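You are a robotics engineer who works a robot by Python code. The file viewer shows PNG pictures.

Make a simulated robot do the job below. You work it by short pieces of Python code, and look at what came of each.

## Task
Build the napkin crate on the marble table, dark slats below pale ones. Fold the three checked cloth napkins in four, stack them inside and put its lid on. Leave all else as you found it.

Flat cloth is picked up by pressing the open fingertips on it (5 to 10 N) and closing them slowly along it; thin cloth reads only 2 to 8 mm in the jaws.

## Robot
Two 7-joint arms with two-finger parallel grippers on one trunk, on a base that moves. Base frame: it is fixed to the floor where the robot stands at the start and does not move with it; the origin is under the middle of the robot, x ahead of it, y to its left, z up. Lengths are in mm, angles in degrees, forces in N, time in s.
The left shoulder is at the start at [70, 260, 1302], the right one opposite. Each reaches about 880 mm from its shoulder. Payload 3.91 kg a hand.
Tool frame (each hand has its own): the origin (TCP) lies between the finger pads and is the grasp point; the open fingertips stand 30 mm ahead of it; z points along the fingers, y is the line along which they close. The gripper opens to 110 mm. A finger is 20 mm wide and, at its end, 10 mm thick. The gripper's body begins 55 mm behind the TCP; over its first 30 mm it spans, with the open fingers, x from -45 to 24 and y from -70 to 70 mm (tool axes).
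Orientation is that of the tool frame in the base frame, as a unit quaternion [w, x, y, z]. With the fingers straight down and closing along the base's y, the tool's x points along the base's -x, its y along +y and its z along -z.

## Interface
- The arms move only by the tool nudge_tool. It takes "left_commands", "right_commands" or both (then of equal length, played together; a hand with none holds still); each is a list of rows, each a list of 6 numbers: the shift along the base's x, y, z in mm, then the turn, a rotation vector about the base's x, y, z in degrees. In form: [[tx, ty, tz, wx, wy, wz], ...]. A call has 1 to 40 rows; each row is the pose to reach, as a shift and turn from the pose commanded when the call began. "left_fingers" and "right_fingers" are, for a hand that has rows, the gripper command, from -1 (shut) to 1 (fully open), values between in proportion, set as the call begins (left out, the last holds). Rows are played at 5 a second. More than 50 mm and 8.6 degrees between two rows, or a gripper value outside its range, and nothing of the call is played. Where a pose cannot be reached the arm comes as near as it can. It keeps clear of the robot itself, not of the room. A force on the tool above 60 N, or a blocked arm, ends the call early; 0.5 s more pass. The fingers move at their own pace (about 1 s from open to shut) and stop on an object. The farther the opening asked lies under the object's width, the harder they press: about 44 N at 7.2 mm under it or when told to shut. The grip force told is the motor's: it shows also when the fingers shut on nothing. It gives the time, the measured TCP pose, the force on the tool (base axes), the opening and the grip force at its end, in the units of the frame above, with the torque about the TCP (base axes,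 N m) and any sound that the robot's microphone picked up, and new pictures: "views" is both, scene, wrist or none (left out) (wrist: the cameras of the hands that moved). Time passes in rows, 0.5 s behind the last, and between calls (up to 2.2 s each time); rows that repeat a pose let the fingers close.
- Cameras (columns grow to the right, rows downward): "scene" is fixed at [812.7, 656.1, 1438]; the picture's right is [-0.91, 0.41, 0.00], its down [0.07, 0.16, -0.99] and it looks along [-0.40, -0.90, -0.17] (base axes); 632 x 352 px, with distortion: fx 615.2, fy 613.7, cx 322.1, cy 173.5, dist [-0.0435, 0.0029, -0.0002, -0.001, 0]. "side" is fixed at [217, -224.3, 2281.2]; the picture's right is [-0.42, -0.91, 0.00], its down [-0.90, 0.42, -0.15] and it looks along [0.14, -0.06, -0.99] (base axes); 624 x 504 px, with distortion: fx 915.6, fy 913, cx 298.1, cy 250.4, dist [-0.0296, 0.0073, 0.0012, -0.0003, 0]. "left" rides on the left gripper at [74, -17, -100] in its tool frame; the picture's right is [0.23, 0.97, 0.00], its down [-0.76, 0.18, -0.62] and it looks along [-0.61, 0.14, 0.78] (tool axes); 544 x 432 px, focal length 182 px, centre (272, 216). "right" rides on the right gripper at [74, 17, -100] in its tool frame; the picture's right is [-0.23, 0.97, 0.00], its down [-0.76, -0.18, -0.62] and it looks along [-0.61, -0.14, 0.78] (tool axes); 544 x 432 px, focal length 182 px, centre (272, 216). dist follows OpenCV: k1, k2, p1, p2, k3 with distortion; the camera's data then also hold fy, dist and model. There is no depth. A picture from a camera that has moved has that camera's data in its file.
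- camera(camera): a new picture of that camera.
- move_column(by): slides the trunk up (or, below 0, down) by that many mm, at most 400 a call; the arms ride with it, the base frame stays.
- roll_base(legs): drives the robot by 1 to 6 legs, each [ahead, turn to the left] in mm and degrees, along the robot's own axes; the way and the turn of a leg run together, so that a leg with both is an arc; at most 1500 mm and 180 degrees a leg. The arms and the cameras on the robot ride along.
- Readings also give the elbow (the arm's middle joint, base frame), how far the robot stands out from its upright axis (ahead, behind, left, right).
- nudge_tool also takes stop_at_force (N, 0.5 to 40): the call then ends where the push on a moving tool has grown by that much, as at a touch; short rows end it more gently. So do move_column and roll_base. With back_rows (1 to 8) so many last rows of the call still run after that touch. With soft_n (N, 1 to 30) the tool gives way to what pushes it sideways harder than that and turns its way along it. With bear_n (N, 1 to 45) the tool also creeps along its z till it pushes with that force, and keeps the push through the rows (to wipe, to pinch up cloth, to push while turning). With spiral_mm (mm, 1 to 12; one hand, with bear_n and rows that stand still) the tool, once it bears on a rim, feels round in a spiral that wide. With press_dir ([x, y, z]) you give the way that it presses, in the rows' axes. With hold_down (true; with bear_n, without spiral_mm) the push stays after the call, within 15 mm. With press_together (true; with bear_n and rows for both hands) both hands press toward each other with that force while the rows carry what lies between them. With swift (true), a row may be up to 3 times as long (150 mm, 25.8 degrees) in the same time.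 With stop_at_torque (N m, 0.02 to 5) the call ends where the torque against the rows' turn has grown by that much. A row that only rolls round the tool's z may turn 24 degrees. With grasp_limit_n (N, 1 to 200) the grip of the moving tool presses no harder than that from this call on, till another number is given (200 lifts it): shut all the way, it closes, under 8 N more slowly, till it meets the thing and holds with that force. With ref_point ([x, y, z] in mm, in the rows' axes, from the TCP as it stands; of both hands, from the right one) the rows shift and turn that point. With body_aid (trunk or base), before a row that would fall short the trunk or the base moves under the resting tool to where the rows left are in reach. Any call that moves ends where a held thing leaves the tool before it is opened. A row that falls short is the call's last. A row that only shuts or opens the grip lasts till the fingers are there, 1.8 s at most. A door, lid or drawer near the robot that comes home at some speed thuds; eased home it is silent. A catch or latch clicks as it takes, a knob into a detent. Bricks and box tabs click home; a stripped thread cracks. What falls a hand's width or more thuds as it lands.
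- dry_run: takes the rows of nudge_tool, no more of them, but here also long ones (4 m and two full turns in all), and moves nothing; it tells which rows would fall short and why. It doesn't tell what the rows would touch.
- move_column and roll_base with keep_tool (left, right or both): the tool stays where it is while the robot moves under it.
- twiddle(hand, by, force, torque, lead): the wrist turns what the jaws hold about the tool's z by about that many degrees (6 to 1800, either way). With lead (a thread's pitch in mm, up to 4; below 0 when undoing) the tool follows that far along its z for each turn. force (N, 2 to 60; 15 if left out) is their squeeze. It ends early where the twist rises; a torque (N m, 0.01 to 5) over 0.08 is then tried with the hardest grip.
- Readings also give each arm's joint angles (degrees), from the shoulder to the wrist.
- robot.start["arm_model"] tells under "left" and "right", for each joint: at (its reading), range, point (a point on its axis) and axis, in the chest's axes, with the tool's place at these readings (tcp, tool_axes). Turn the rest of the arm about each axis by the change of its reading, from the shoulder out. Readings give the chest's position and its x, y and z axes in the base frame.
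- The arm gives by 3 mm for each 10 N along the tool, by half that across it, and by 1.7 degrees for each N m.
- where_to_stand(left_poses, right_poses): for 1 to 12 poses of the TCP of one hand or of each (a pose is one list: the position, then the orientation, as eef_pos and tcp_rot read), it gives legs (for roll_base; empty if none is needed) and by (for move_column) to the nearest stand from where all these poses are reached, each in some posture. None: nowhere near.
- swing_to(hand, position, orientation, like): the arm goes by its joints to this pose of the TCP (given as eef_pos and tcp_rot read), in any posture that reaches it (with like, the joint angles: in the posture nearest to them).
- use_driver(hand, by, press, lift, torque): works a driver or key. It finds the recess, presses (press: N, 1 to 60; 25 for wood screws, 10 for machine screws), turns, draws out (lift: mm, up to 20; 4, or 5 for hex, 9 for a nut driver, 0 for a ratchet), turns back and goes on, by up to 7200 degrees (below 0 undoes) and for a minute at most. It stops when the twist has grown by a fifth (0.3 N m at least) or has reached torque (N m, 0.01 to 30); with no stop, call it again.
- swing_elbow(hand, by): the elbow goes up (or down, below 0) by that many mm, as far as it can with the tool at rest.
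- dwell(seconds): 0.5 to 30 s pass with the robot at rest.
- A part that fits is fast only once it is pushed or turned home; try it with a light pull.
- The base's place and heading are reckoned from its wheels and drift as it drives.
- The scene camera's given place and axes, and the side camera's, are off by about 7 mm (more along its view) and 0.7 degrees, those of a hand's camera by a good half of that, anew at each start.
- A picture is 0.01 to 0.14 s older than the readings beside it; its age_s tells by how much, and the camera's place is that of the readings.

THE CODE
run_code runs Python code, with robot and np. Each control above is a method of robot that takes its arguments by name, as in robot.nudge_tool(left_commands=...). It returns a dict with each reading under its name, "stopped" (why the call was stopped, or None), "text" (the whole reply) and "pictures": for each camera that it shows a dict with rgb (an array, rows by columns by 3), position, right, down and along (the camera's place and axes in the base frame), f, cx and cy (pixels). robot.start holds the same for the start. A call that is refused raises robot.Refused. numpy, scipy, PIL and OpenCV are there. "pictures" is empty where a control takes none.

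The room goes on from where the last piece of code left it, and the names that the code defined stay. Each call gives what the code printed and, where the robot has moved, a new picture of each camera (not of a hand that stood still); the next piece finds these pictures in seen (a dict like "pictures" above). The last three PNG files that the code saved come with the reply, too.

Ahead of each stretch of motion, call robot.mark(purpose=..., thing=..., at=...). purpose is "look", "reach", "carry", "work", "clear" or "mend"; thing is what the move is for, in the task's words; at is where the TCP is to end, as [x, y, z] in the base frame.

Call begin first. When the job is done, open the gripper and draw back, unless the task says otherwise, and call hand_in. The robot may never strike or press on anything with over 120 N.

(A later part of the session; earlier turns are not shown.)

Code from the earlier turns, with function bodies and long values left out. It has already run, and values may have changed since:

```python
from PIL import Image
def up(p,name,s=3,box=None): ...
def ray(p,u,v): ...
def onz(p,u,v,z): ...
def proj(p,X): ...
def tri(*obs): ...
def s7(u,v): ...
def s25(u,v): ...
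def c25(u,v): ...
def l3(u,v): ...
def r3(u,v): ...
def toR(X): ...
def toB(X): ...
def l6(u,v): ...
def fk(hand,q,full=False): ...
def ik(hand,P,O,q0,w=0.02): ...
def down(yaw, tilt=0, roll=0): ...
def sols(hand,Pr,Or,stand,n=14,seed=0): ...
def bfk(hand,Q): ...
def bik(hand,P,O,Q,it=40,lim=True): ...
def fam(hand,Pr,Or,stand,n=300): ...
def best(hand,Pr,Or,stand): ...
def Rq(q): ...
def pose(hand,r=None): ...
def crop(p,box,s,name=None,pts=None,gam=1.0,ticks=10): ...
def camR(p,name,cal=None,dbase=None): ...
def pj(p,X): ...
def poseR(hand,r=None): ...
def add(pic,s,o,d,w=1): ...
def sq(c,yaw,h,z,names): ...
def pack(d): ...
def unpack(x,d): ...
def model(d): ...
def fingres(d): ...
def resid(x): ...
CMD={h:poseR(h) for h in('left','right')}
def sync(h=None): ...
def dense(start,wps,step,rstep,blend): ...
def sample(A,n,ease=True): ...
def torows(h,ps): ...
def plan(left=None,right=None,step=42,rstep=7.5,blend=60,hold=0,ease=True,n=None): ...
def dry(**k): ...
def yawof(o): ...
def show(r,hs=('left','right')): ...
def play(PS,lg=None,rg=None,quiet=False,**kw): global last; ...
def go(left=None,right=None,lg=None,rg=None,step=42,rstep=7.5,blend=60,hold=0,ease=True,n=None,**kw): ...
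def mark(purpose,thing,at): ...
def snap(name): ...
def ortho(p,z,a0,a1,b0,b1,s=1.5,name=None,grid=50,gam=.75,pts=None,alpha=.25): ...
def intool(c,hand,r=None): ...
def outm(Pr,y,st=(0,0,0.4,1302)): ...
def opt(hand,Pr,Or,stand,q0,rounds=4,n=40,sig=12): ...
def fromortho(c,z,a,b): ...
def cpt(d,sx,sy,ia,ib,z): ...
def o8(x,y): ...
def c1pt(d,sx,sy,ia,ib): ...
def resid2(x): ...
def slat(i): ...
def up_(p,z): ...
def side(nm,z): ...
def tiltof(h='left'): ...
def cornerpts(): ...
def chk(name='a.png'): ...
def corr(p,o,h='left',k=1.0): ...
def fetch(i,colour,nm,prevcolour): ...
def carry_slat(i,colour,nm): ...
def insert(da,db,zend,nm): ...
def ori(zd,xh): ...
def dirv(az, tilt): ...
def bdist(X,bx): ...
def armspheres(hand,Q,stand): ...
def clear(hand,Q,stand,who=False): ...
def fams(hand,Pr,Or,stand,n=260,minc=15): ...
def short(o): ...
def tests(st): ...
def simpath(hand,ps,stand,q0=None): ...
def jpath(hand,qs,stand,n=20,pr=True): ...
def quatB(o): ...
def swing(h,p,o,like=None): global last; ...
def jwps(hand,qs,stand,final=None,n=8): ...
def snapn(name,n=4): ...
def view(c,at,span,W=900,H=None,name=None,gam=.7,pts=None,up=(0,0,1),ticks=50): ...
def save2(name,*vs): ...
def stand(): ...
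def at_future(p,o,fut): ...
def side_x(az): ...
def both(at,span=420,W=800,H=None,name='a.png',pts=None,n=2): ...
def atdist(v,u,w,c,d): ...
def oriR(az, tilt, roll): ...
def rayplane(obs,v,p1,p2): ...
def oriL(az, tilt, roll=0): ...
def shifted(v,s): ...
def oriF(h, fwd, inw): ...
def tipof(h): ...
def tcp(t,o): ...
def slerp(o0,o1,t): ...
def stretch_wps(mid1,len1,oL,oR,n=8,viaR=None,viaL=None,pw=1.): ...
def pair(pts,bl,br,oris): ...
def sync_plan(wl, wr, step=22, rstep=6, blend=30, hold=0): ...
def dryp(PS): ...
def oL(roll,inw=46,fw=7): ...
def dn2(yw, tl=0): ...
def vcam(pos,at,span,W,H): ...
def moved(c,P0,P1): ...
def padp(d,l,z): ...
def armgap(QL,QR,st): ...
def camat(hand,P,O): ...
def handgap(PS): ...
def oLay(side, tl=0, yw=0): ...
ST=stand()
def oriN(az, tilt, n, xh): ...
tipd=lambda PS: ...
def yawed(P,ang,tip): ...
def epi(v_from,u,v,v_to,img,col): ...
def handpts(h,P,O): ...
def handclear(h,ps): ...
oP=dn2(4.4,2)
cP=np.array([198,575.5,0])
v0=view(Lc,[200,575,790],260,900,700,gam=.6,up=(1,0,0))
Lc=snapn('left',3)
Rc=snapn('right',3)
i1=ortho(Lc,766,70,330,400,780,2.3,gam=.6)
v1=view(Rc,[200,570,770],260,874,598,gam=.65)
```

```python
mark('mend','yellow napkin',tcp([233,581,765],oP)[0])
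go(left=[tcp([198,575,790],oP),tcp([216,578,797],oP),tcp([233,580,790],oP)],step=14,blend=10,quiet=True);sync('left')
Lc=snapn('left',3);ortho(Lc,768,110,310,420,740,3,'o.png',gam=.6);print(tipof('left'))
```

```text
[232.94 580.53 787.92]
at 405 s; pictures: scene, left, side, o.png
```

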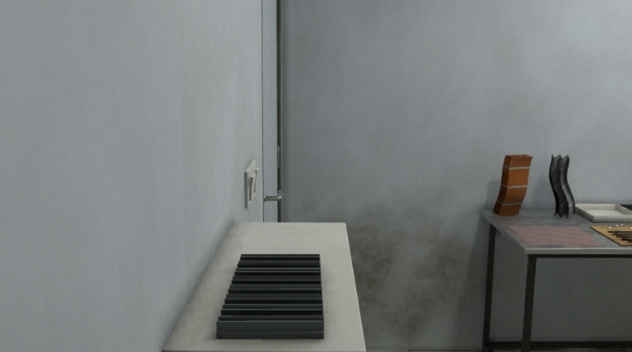

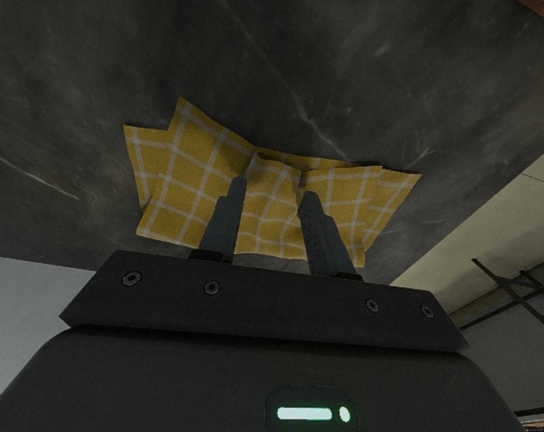

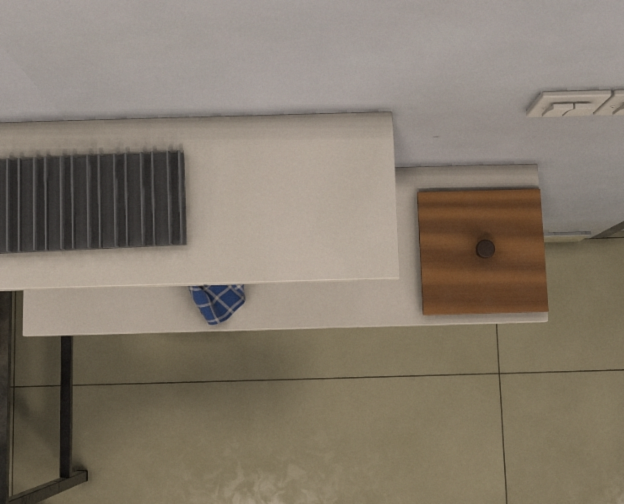

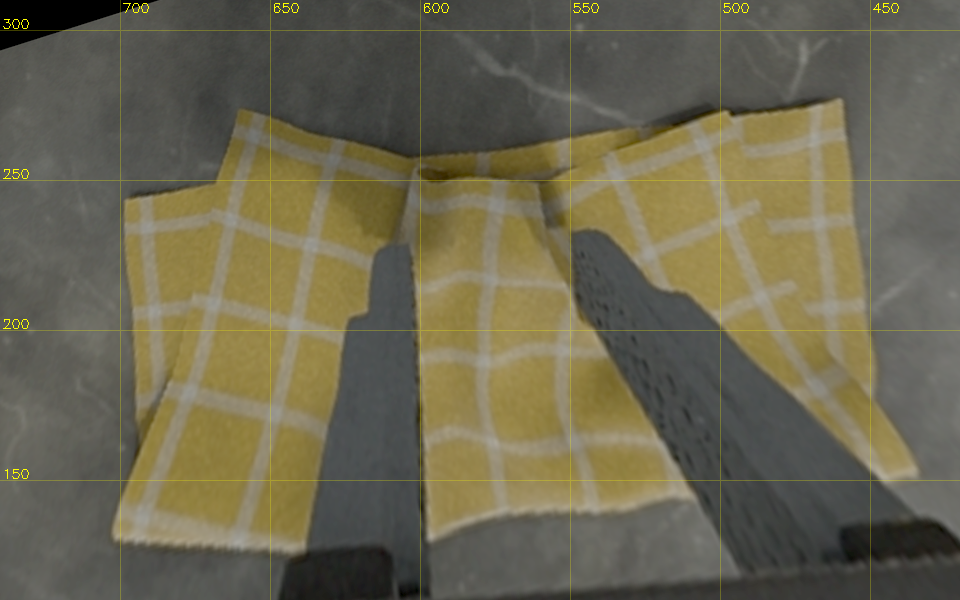

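```python
go(left=[tcp([238,583,783],oP),tcp([238,583,766],oP)],step=9,blend=5,lg=54,quiet=True)
go(left=[CMD['left']],n=1,hold=3,bear_n=6,quiet=True)
go(left=[CMD['left']],n=1,hold=4,bear_n=6,lg=110)
Lc=snapn('left',3);Rc=snapn('right',3)
i1=ortho(Lc,766,70,330,400,780,2.3,gam=.6);v1=view(Rc,[200,570,770],260,874,598,gam=.65)
Image.fromarray(np.hstack([i1,v1['img'][:i1.shape[0]]])).save('o.png')
```

```text
> left joints allow a turn about the tool's z of: [170.0, -280.0]
left t=409.6 p=[237.5 583.  791.6] yaw=-175.6 zax=[ 0.03  0.   -1.  ] F=[-0.7  1.6  5.6] M=[-0.15  0.09 -0.01] gap=109.9 gf=0.1
    q=[  62  -14 -114   38  -58   -6  -31] el=[ 105.  739. 1179.] err=[ 0.3 -0.1 -0.2]
at 410 s; pictures: scene, left, side, o.png
```

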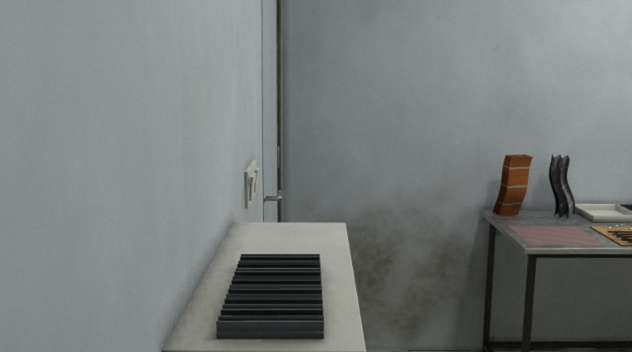

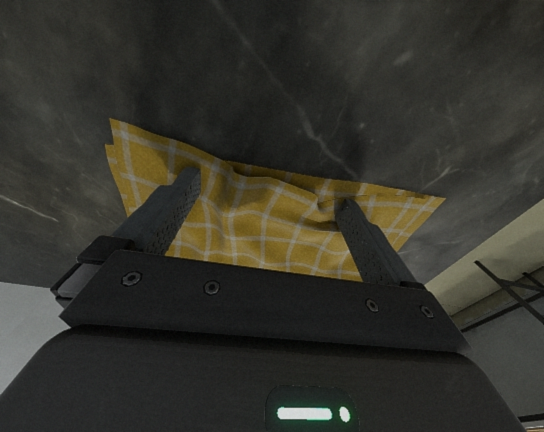

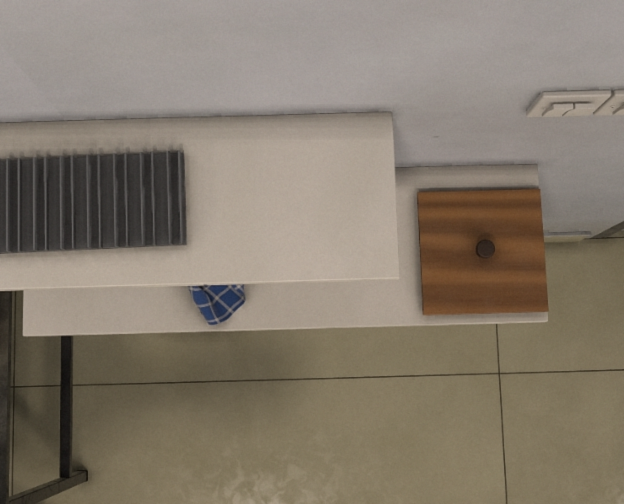

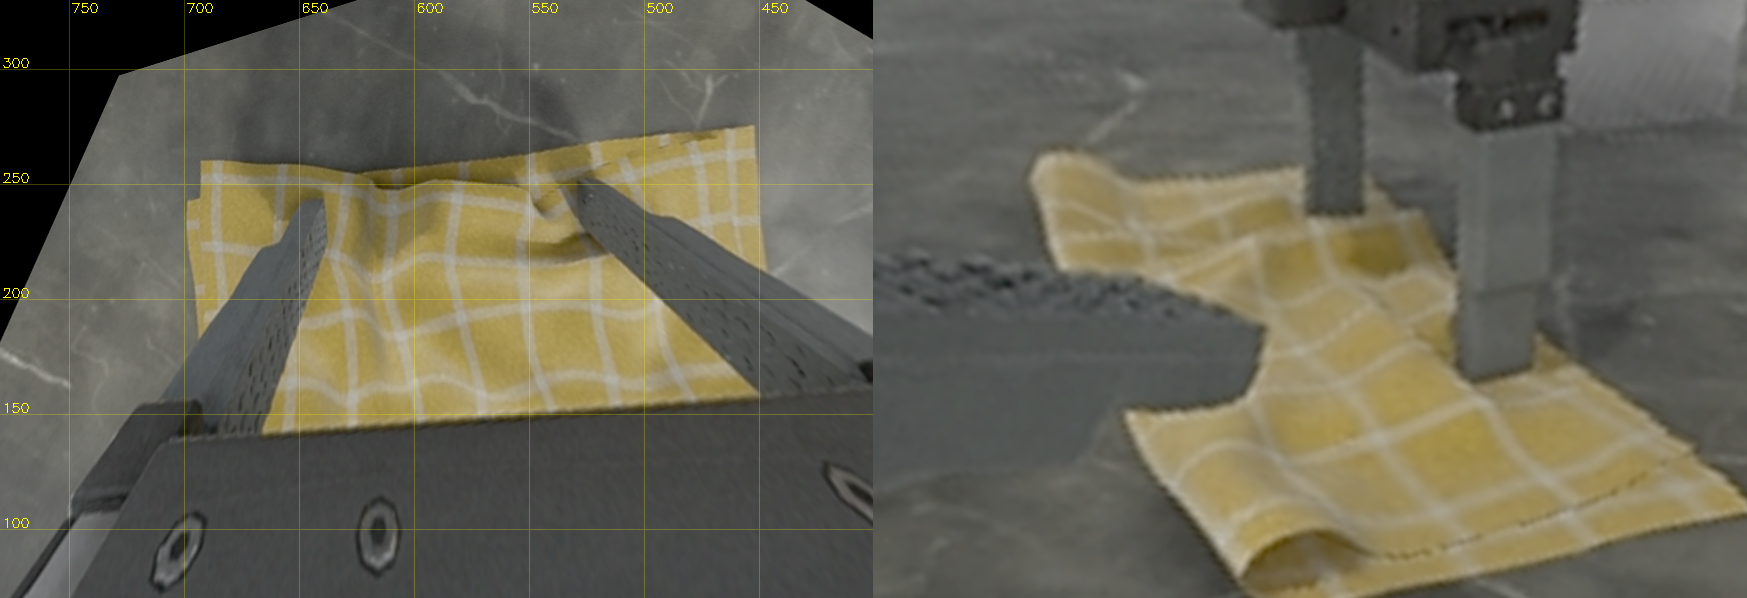

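```python
FUT=(-271.5,587.3,28.5,1359);hov=tcp([208,468,845],dn2(5,2));pre=at_future(*hov,FUT);print(pre[0])
print(fams('right',*tcp([208,468,763],dn2(5,2)),FUT,n=150));print(fams('right',*tcp([190,680,775],oLay(15,2,5)),FUT,n=150));print(fams('right',*tcp([197,575,860],oLay(0,2,5)),FUT,n=150))
wl=[tcp([236,585,800],oP),tcp([215,640,880],oriL(-35,30,-70)),tcp([140,790,950],oriL(-40,100,0))]
PS=plan(left=wl,right=[pre],step=34,blend=30)
ok=dryp(PS);QQ={h:simpath(h,PS[h],ST) for h in PS}
for h in PS: print(QQ[h][-1].round(),clear(h,QQ[h][:,:7],ST,True),handclear(h,PS[h]))
```

```text
[102.77 266.9  874.98]
{'OUT': (3, array([ 70, -19, 133, 101,  42, -29,  36]), array([ 159,  644, 1217]), 74), 'DN': (18, array([ -3,   8,  -9,  99,  63, -97, 150]), array([-54, 357, 983]), 66), 'IN': (36, array([  57,   47, -110,  101,  -48,  -31,  -20]), array([ 238,  277, 1200]), 74)}
{'DN': (11, array([  17,    1,  -34,   79,    0, -104, -125]), array([  26,  465, 1004]), 28), 'IN': (18, array([  70,    0, -125,   70,  -66,   -8,    9]), array([ 209,  580, 1212]), 74)}
{'DN': (2, array([   1,    0,   -4,  114,   -2, -112, -150]), array([-56, 411, 981]), 35), 'IN': (25, array([  78,   31, -121,  111,  -59,  -24,   10]), array([ 284,  396, 1277]), 142)}
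20 rows: every row is in reach
[  23.   47. -104.   96.   65.   21.  -44.    0.] {} {}
[  71.   50. -116.  115.  -57.  -29.   -7.    0.] {} {}
at 410 s; pictures: scene, side
```

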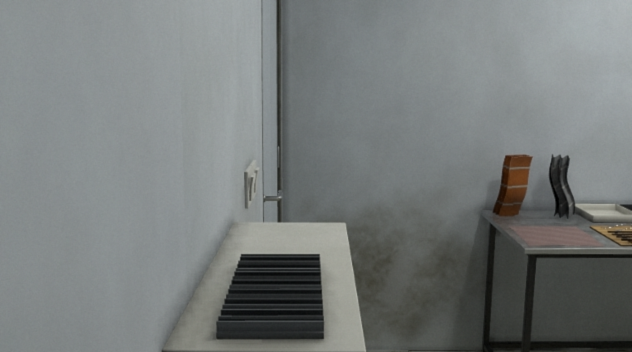

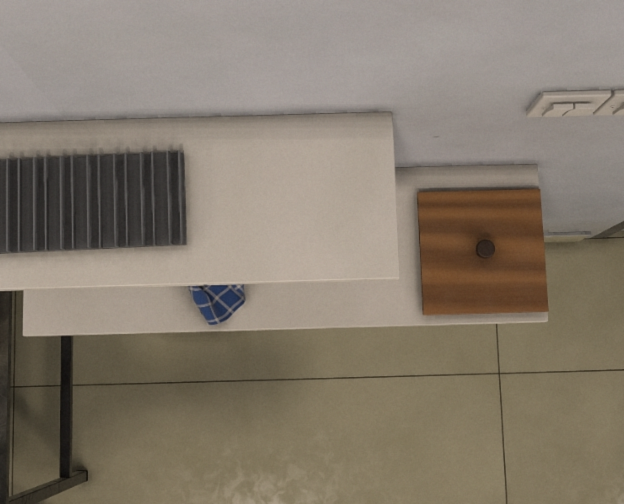

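```python
print(len(PS), type(PS))
print(stand())
```

```text
2 <class 'dict'>
(np.float64(-272.26358167244496), np.float64(587.1016880361459), 2.020907165105496, np.float64(1358.3))
at 410 s; pictures: none, as the robot has not moved
```

```python
sd=snapn('side');sc=snapn('scene');cl=snapn('left');cr=snapn('right')
ortho(sd,765,50,620,350,850,1.8,'o1.png')
Image.fromarray(cr['rgb']).resize((1088,864)).save('o2.png')
Image.fromarray(sc['rgb']).resize((1264,704)).save('o3.png')
for h in PS:
    print(h,[np.round(p[0]).tolist() for p in PS[h][::3]],np.round(PS[h][-1][0]))
print(CMD['left'][0],poseR('left')[0],CMD['right'][0],poseR('right')[0])
```

```text
left [[236.0, 584.0, 810.0], [218.0, 617.0, 869.0], [198.0, 658.0, 908.0], [178.0, 695.0, 917.0], [158.0, 733.0, 926.0], [138.0, 771.0, 936.0], [120.0, 805.0, 944.0]] [117. 809. 945.]
right [[130.0, 363.0, 911.0], [125.0, 347.0, 905.0], [121.0, 331.0, 899.0], [116.0, 315.0, 893.0], [112.0, 299.0, 887.0], [107.0, 283.0, 881.0], [103.0, 269.0, 876.0]] [103. 267. 875.]
[237.54 583.01 791.6 ] [237.54 583.01 791.6 ] [130.62 365.62 912.2 ] [129.53 364.57 913.1 ]
at 410 s; pictures: o1.png, o2.png, o3.png
```

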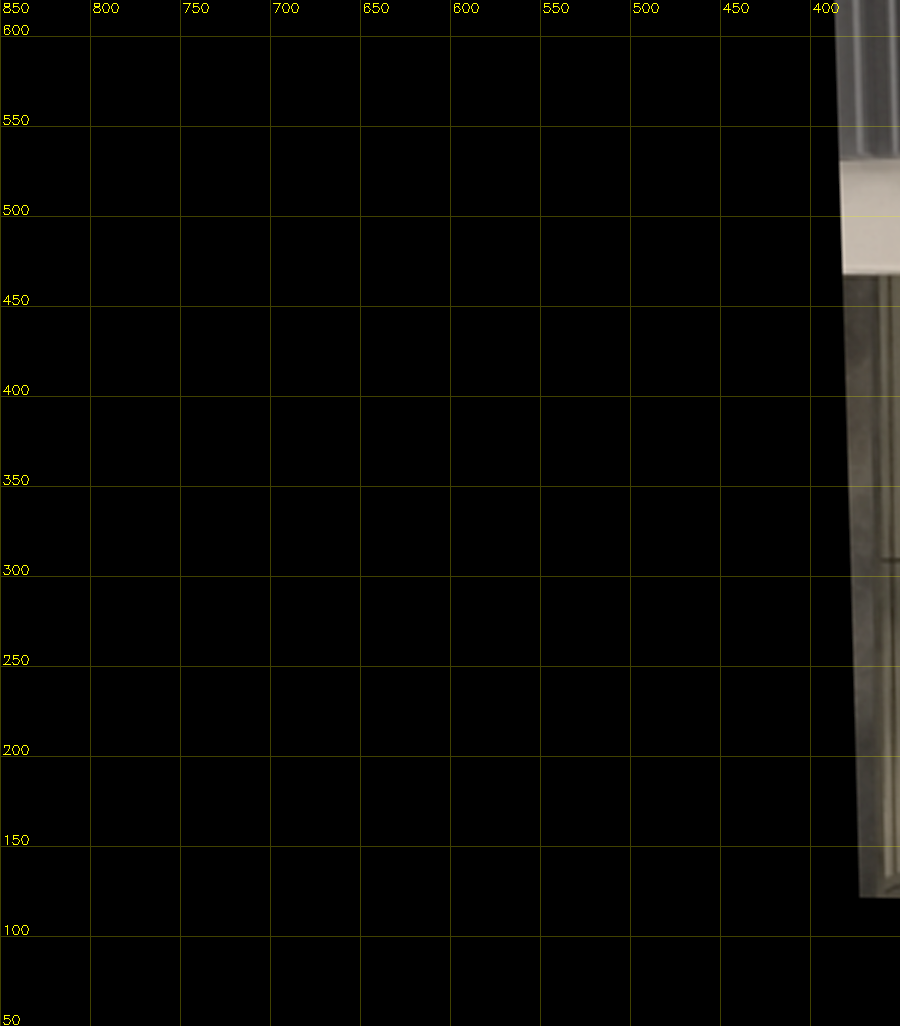

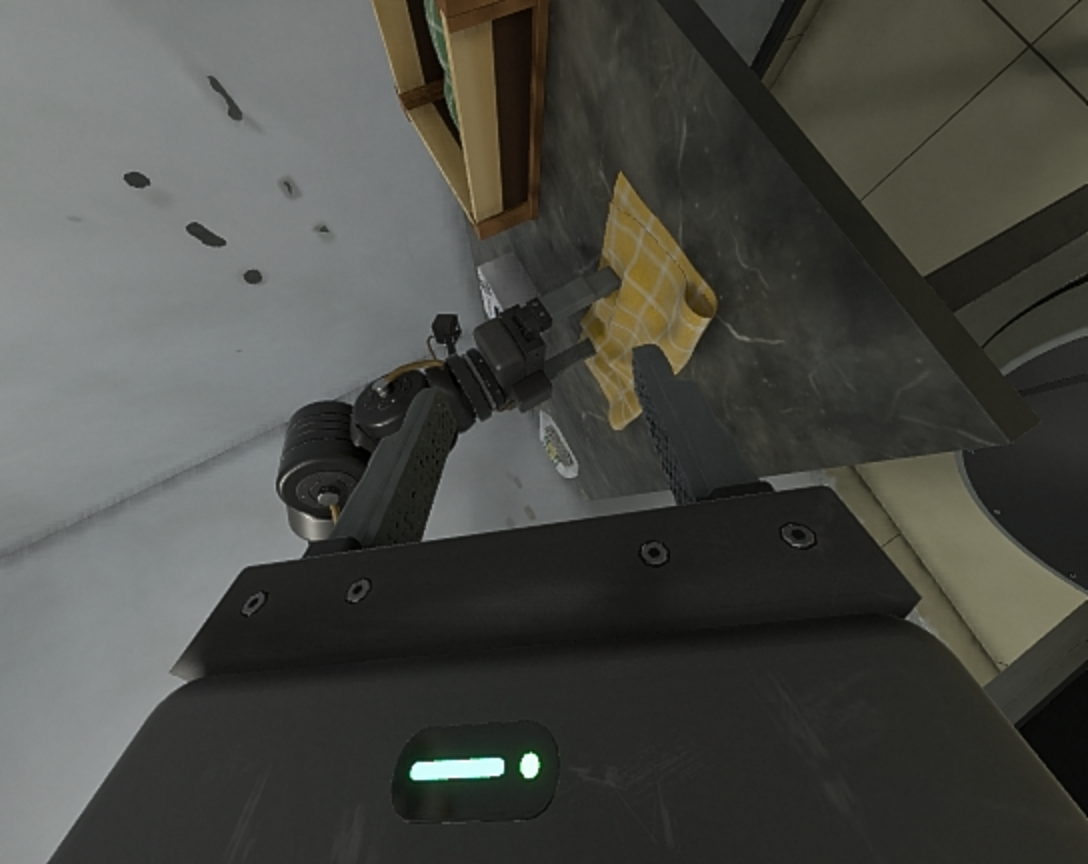

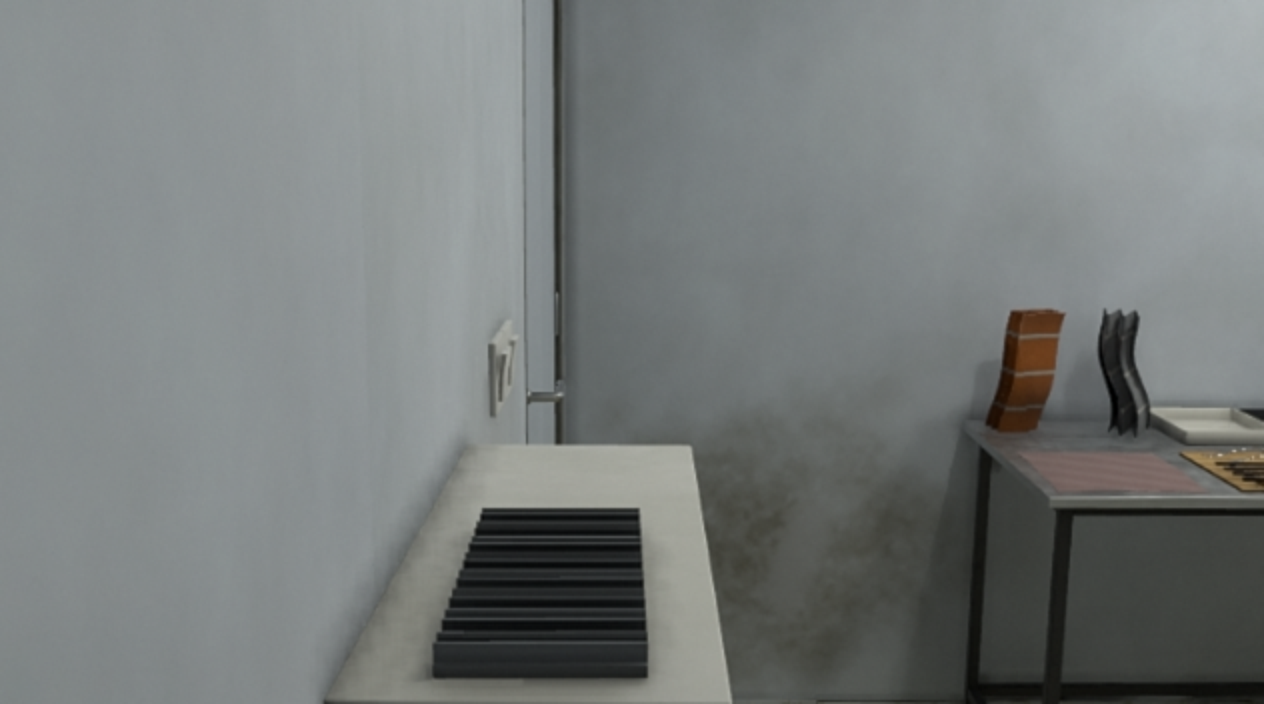

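```python
mark('reach','right end of the yellow napkin',[208,468,875])
play(PS,lg=34,rg=32);sync()
last=robot.roll_base(legs=[[0,26.5]]);sync();ST=stand();print(ST,last['stopped'])
print(tipof('right'),tipof('left'))
cr=snapn('right');cl=snapn('left')
ortho(cr,764,90,330,400,740,3,'o1.png',grid=20)
Image.fromarray(cr['rgb']).resize((1088,864)).save('o2.png')
ortho(cl,764,90,330,400,740,3,'o3.png',grid=20)
```

```text
> left joints allow a turn about the tool's z of: [130.0, -230.0]
  > right joints allow a turn about the tool's z of: [180.0, -170.0]
left t=414.0 p=[117.3 810.  942.5] yaw=50.5 zax=[ 0.76 -0.63  0.17] F=[-0.9  0.7 -0.9] M=[-0.07 -0.09 -0.02] gap=33.6 gf=0.0
    q=[  22   47 -103   95   65   21  -44] el=[-121. 1109. 1097.] err=[-0.1  1.  -2.3]
right t=414.0 p=[102.  266.7 875.8] yaw=158.3 zax=[ 0.04 -0.02 -1.  ] F=[-0.4  0.  -0.1] M=[ 0.01 -0.06  0.  ] gap=32.2 gf=0.1
    q=[  71   50 -115  116  -57  -30   -6] el=[  62.   66. 1260.] err=[-0.8 -0.2  0.8]
(np.float64(-271.21626728800044), np.float64(586.4746851811798), 28.585278039049367, np.float64(1359.1)) None
[207.42 466.37 845.12] [  4.79 952.8  947.76]
at 416 s; pictures: scene, right, left, side, o1.png, o2.png, o3.png
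```

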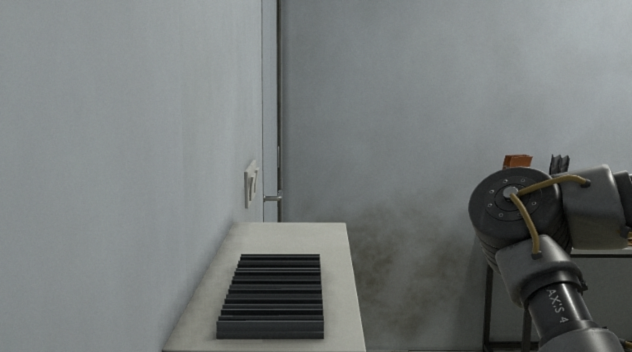

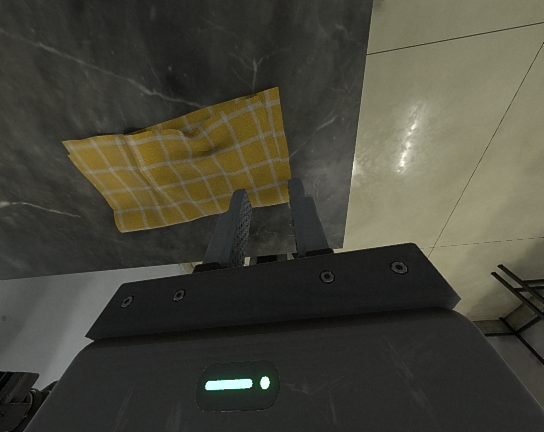

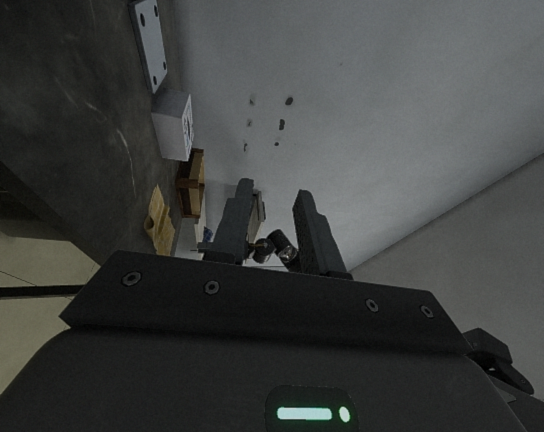

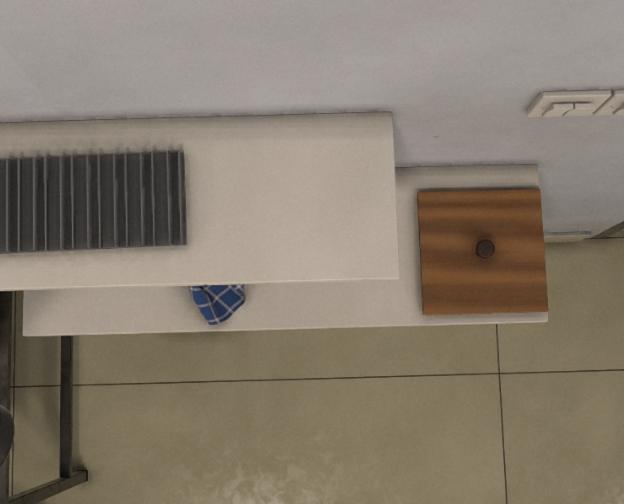

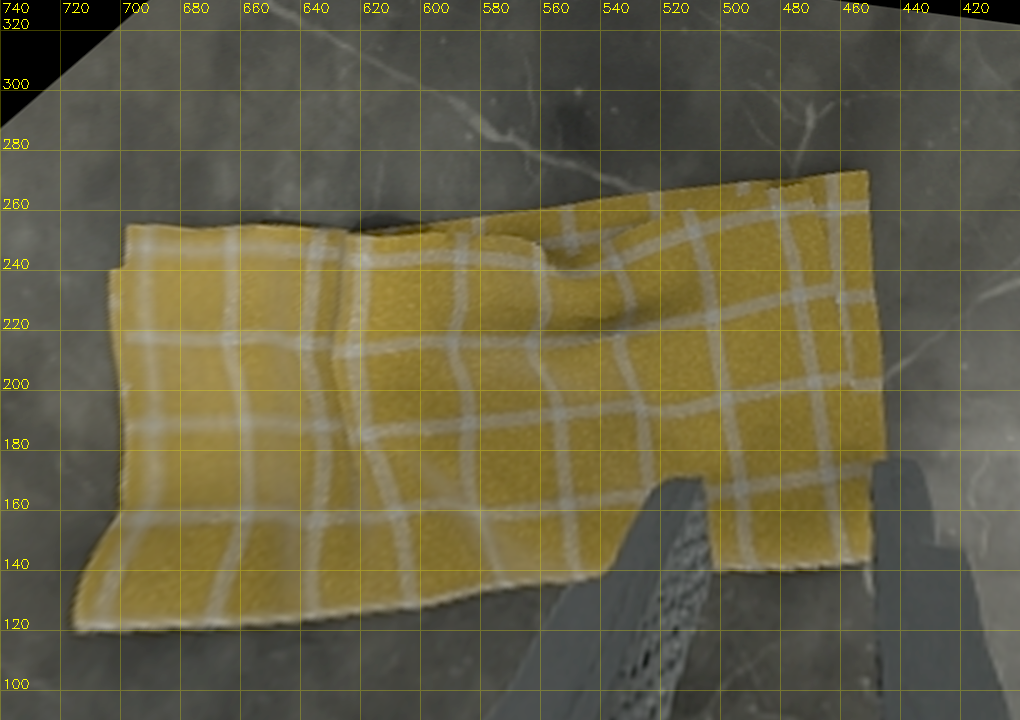

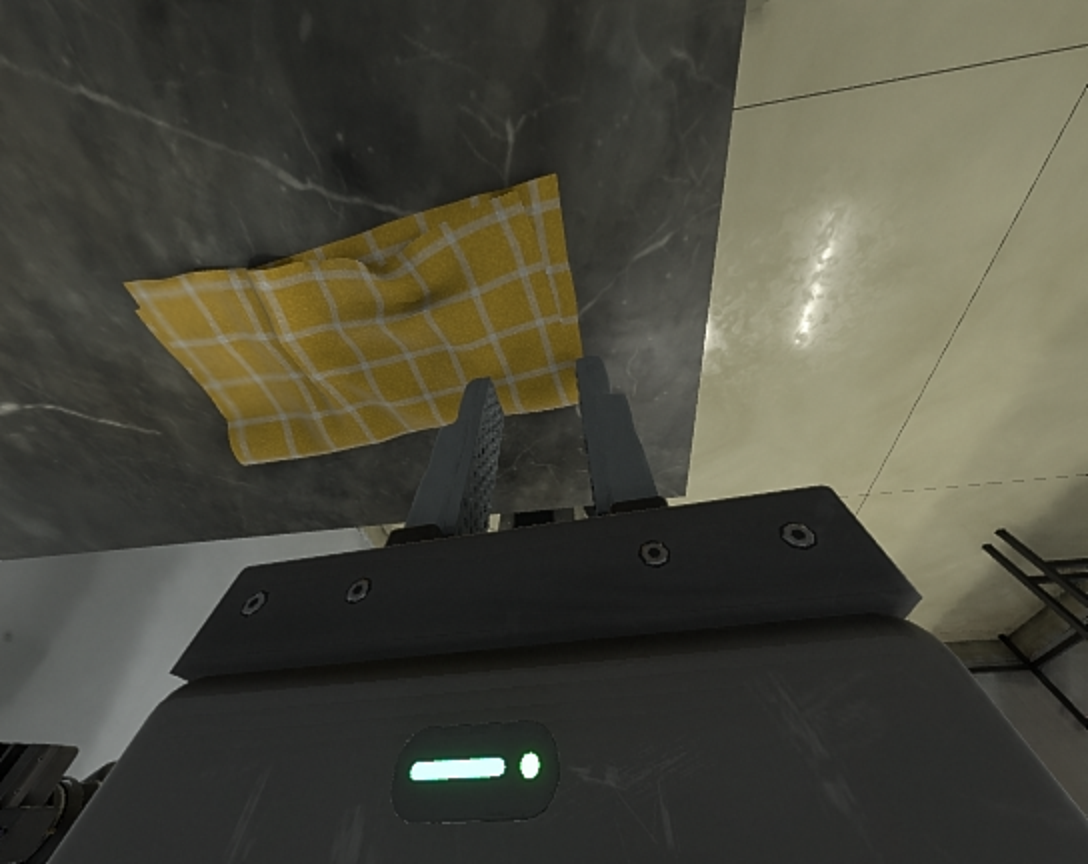

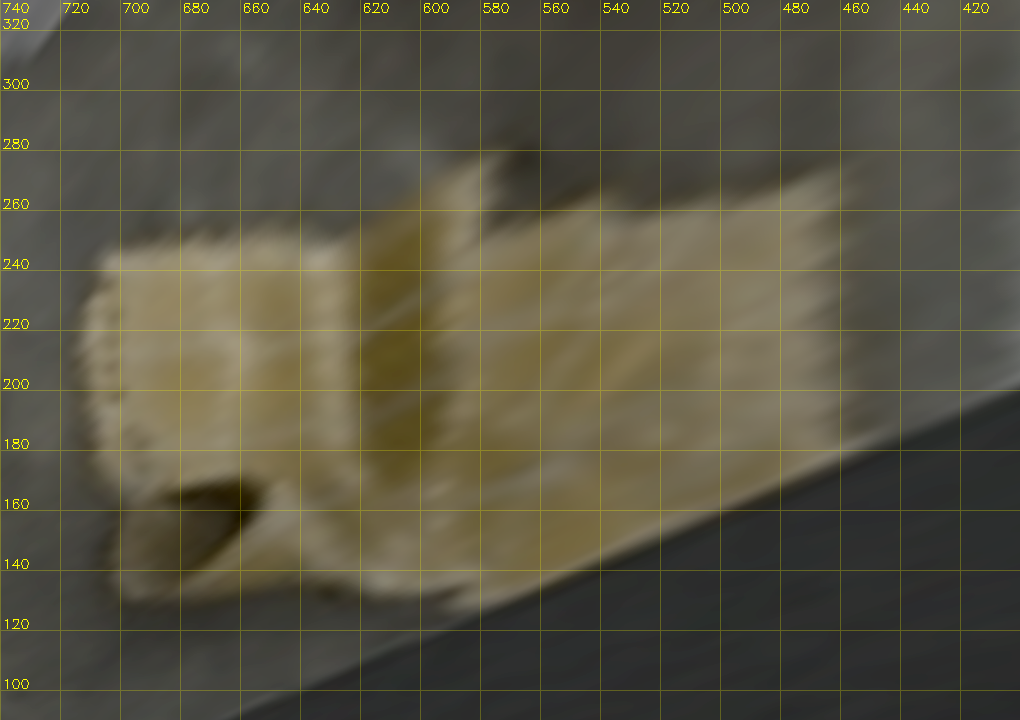

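```python
oP=dn2(4.5,2)
mark('reach','right end of the yellow napkin',[210,469,800])
go(right=[tcp([210,469,770],oP)],step=22)
cr=snapn('right')
ortho(cr,764,140,290,420,540,7,'o1.png',grid=10,alpha=.15)
print(tipof('right'))
```

```text
> right joints allow a turn about the tool's z of: [200.0, -160.0]
right t=417.2 p=[208.6 469.1 799.9] yaw=-175.7 zax=[ 0.04  0.01 -1.  ] F=[-0.8 -0.1 -0.2] M=[ 0.03 -0.11  0.  ] gap=32.2 gf=0.0
    q=[  61   46 -115  102  -46  -30  -17] el=[ 247.  283. 1212.] err=[-0.3  0.2 -0.1]
[210. 469. 770.]
at 417 s; pictures: scene, right, side, o1.png
```

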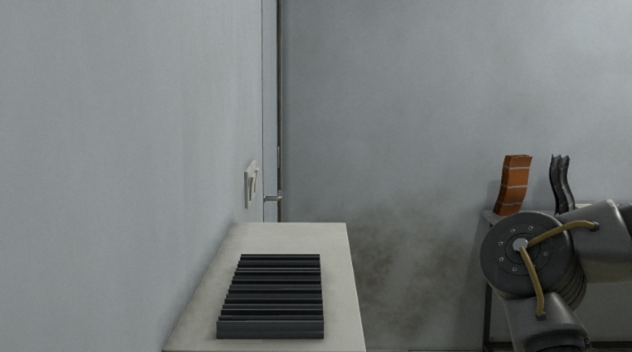

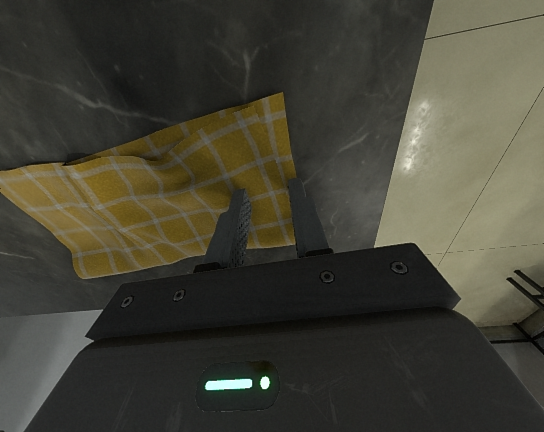

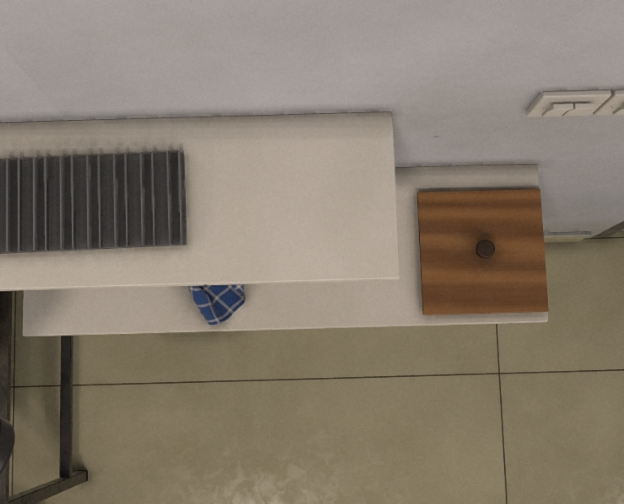

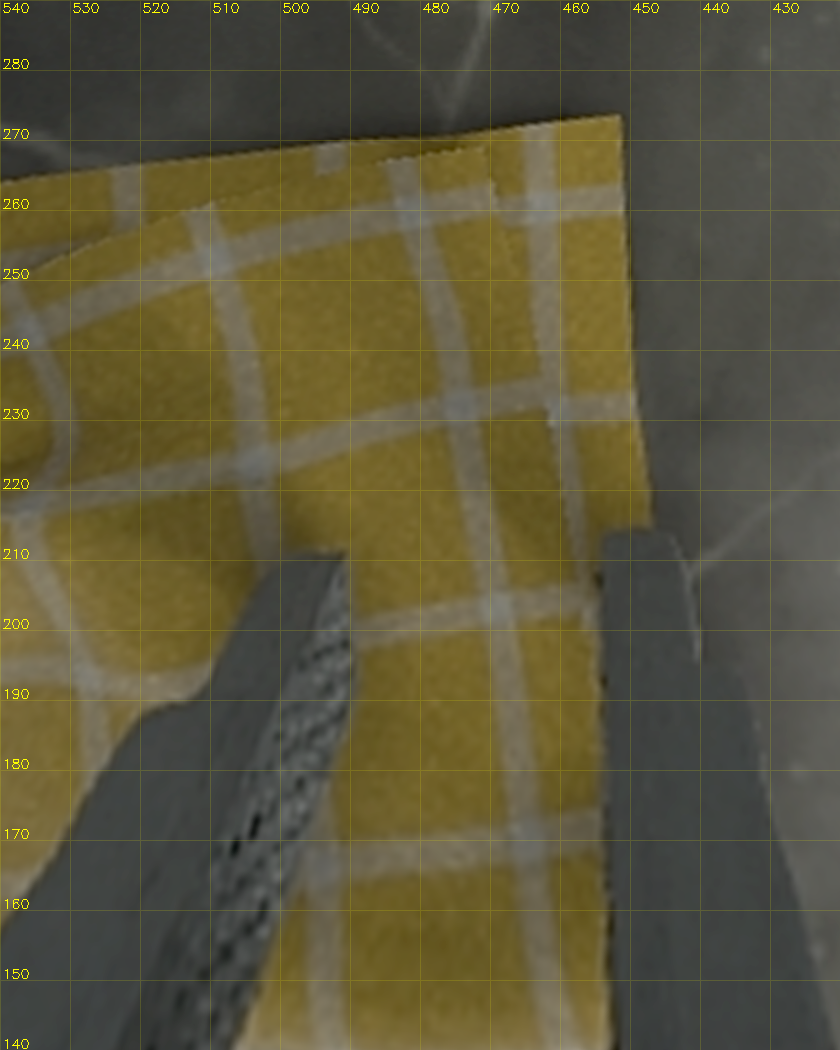

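```python
oP=oLay(-1.5,2,4.5)
mark('work','pinch the right end of the yellow napkin',[211,478,792])
P0=tcp([211,469,764],oP)
play({'right':[P0]*4},bear_n=7)
p=poseR('right')[0];print(tipof('right'))
d=np.array([-np.sin(np.radians(4.5)),np.cos(np.radians(4.5)),0])
CMD['right']=(CMD['right'][0],oP)
rows=[(CMD['right'][0]+d*9*(k+1)/7,oP) for k in range(7)]
play({'right':rows+[rows[-1]]*5},rg=0,bear_n=7,grasp_limit_n=7)
cr=snapn('right');cl=snapn('left')
ortho(cr,764,140,290,420,540,7,'o1.png',grid=10,alpha=.15)
print(tipof('right'))
```

```text
> right joints allow a turn about the tool's z of: [200.0, -160.0]
right t=418.2 p=[209.9 468.4 791.9] yaw=-175.8 zax=[ 0.04  0.03 -1.  ] F=[-1.1 -0.6  9.1] M=[-0.15  0.03 -0.02] gap=32.2 gf=0.0
    q=[  60   47 -115  101  -43  -29  -20] el=[ 243.  279. 1208.] err=[-0.1  0.3 -2.1]
[211.02 469.22 761.93]
  > right joints allow a turn about the tool's z of: [200.0, -160.0]
right t=421.1 p=[209.1 477.8 791.9] yaw=-175.6 zax=[ 0.04  0.03 -1.  ] F=[-0.2 -1.3  5.4] M=[0.02 0.01 0.01] gap=2.1 gf=10.3
    q=[  60   46 -114  100  -44  -30  -19] el=[ 245.  287. 1206.] err=[-0.1  0.4  0. ]
[210.2  478.67 761.93]
at 421 s; pictures: scene, right, side, o1.png
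```

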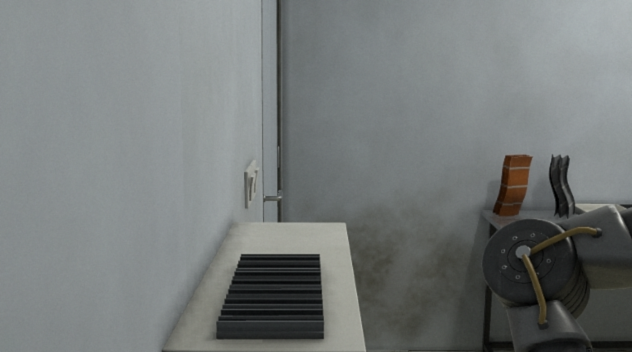

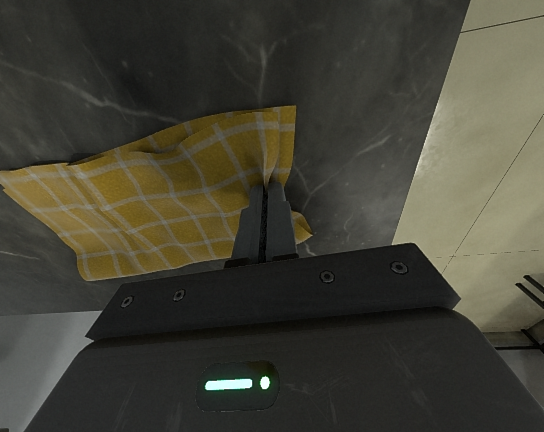

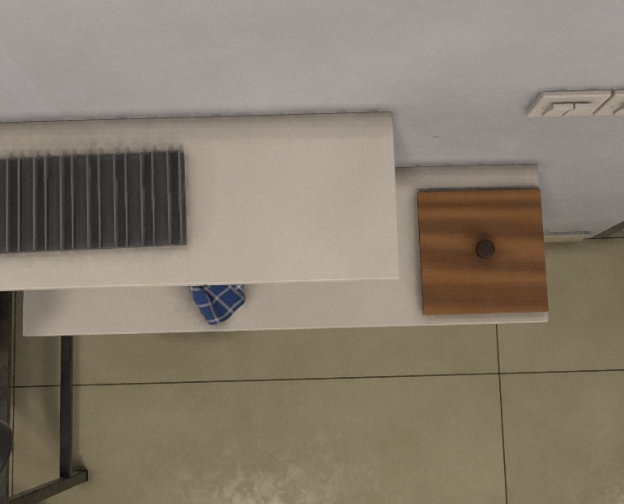

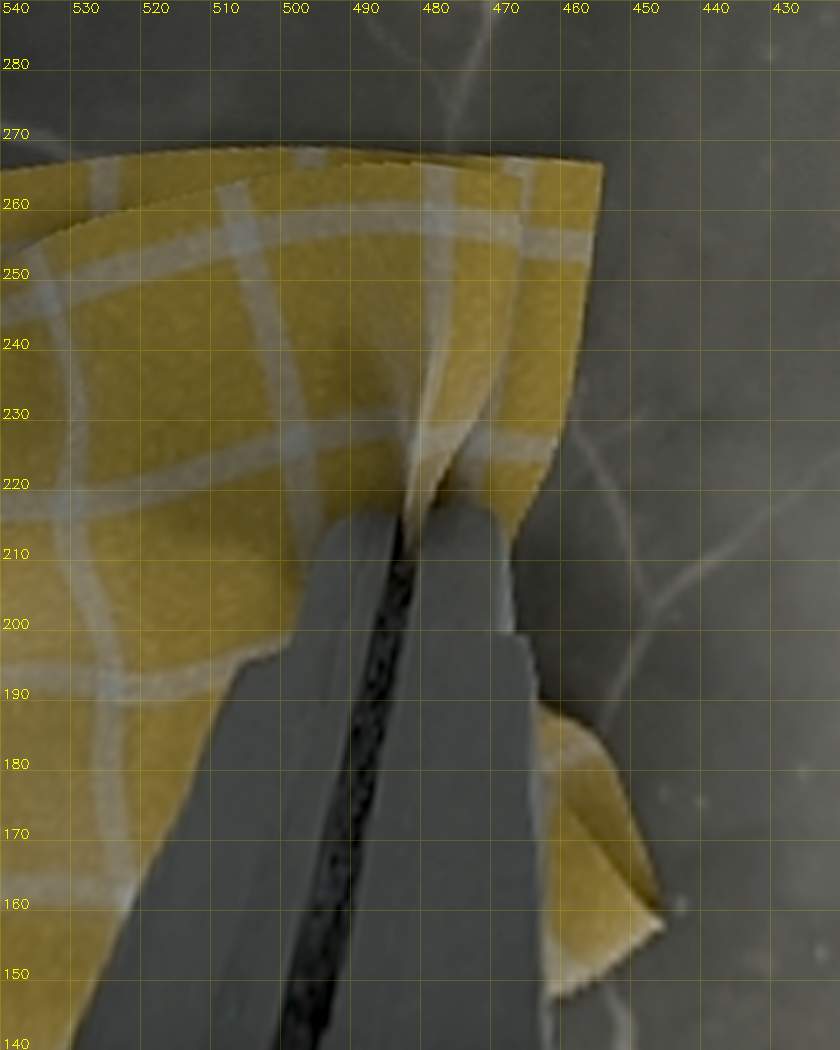

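```python
def ax(b,z): return [210-(b-478)*np.tan(np.radians(4.4)),b,z]
mark('work','fold the yellow napkin a second time',ax(668,804))
sync()
go(right=[tcp(ax(505,797),oLay(0,2,4.5)),tcp(ax(566,848),oLay(5,2,4.5))],step=20,blend=20,grasp_limit_n=12,rg=0)
cr=snapn('right');cl=snapn('left')
Image.fromarray(cr['rgb']).resize((1088,864)).save('o1.png')
view(cl,[200,590,800],330,900,600,'o2.png')
ortho(cr,764,90,330,400,740,3,'o3.png',grid=20)
```

```text
> right joints allow a turn about the tool's z of: [160.0, -190.0]
right t=423.2 p=[202.2 567.8 875.5] yaw=-175.6 zax=[ 0.04 -0.08 -1.  ] F=[-0.5 -0.2 -0.3] M=[ 0.05 -0.06  0.  ] gap=2.1 gf=9.7
    q=[  71   31 -110  106  -70  -25    8] el=[ 274.  392. 1238.] err=[ 0.2 -0.7 -2.4]
at 424 s; pictures: scene, right, side, o1.png, o2.png, o3.png
```

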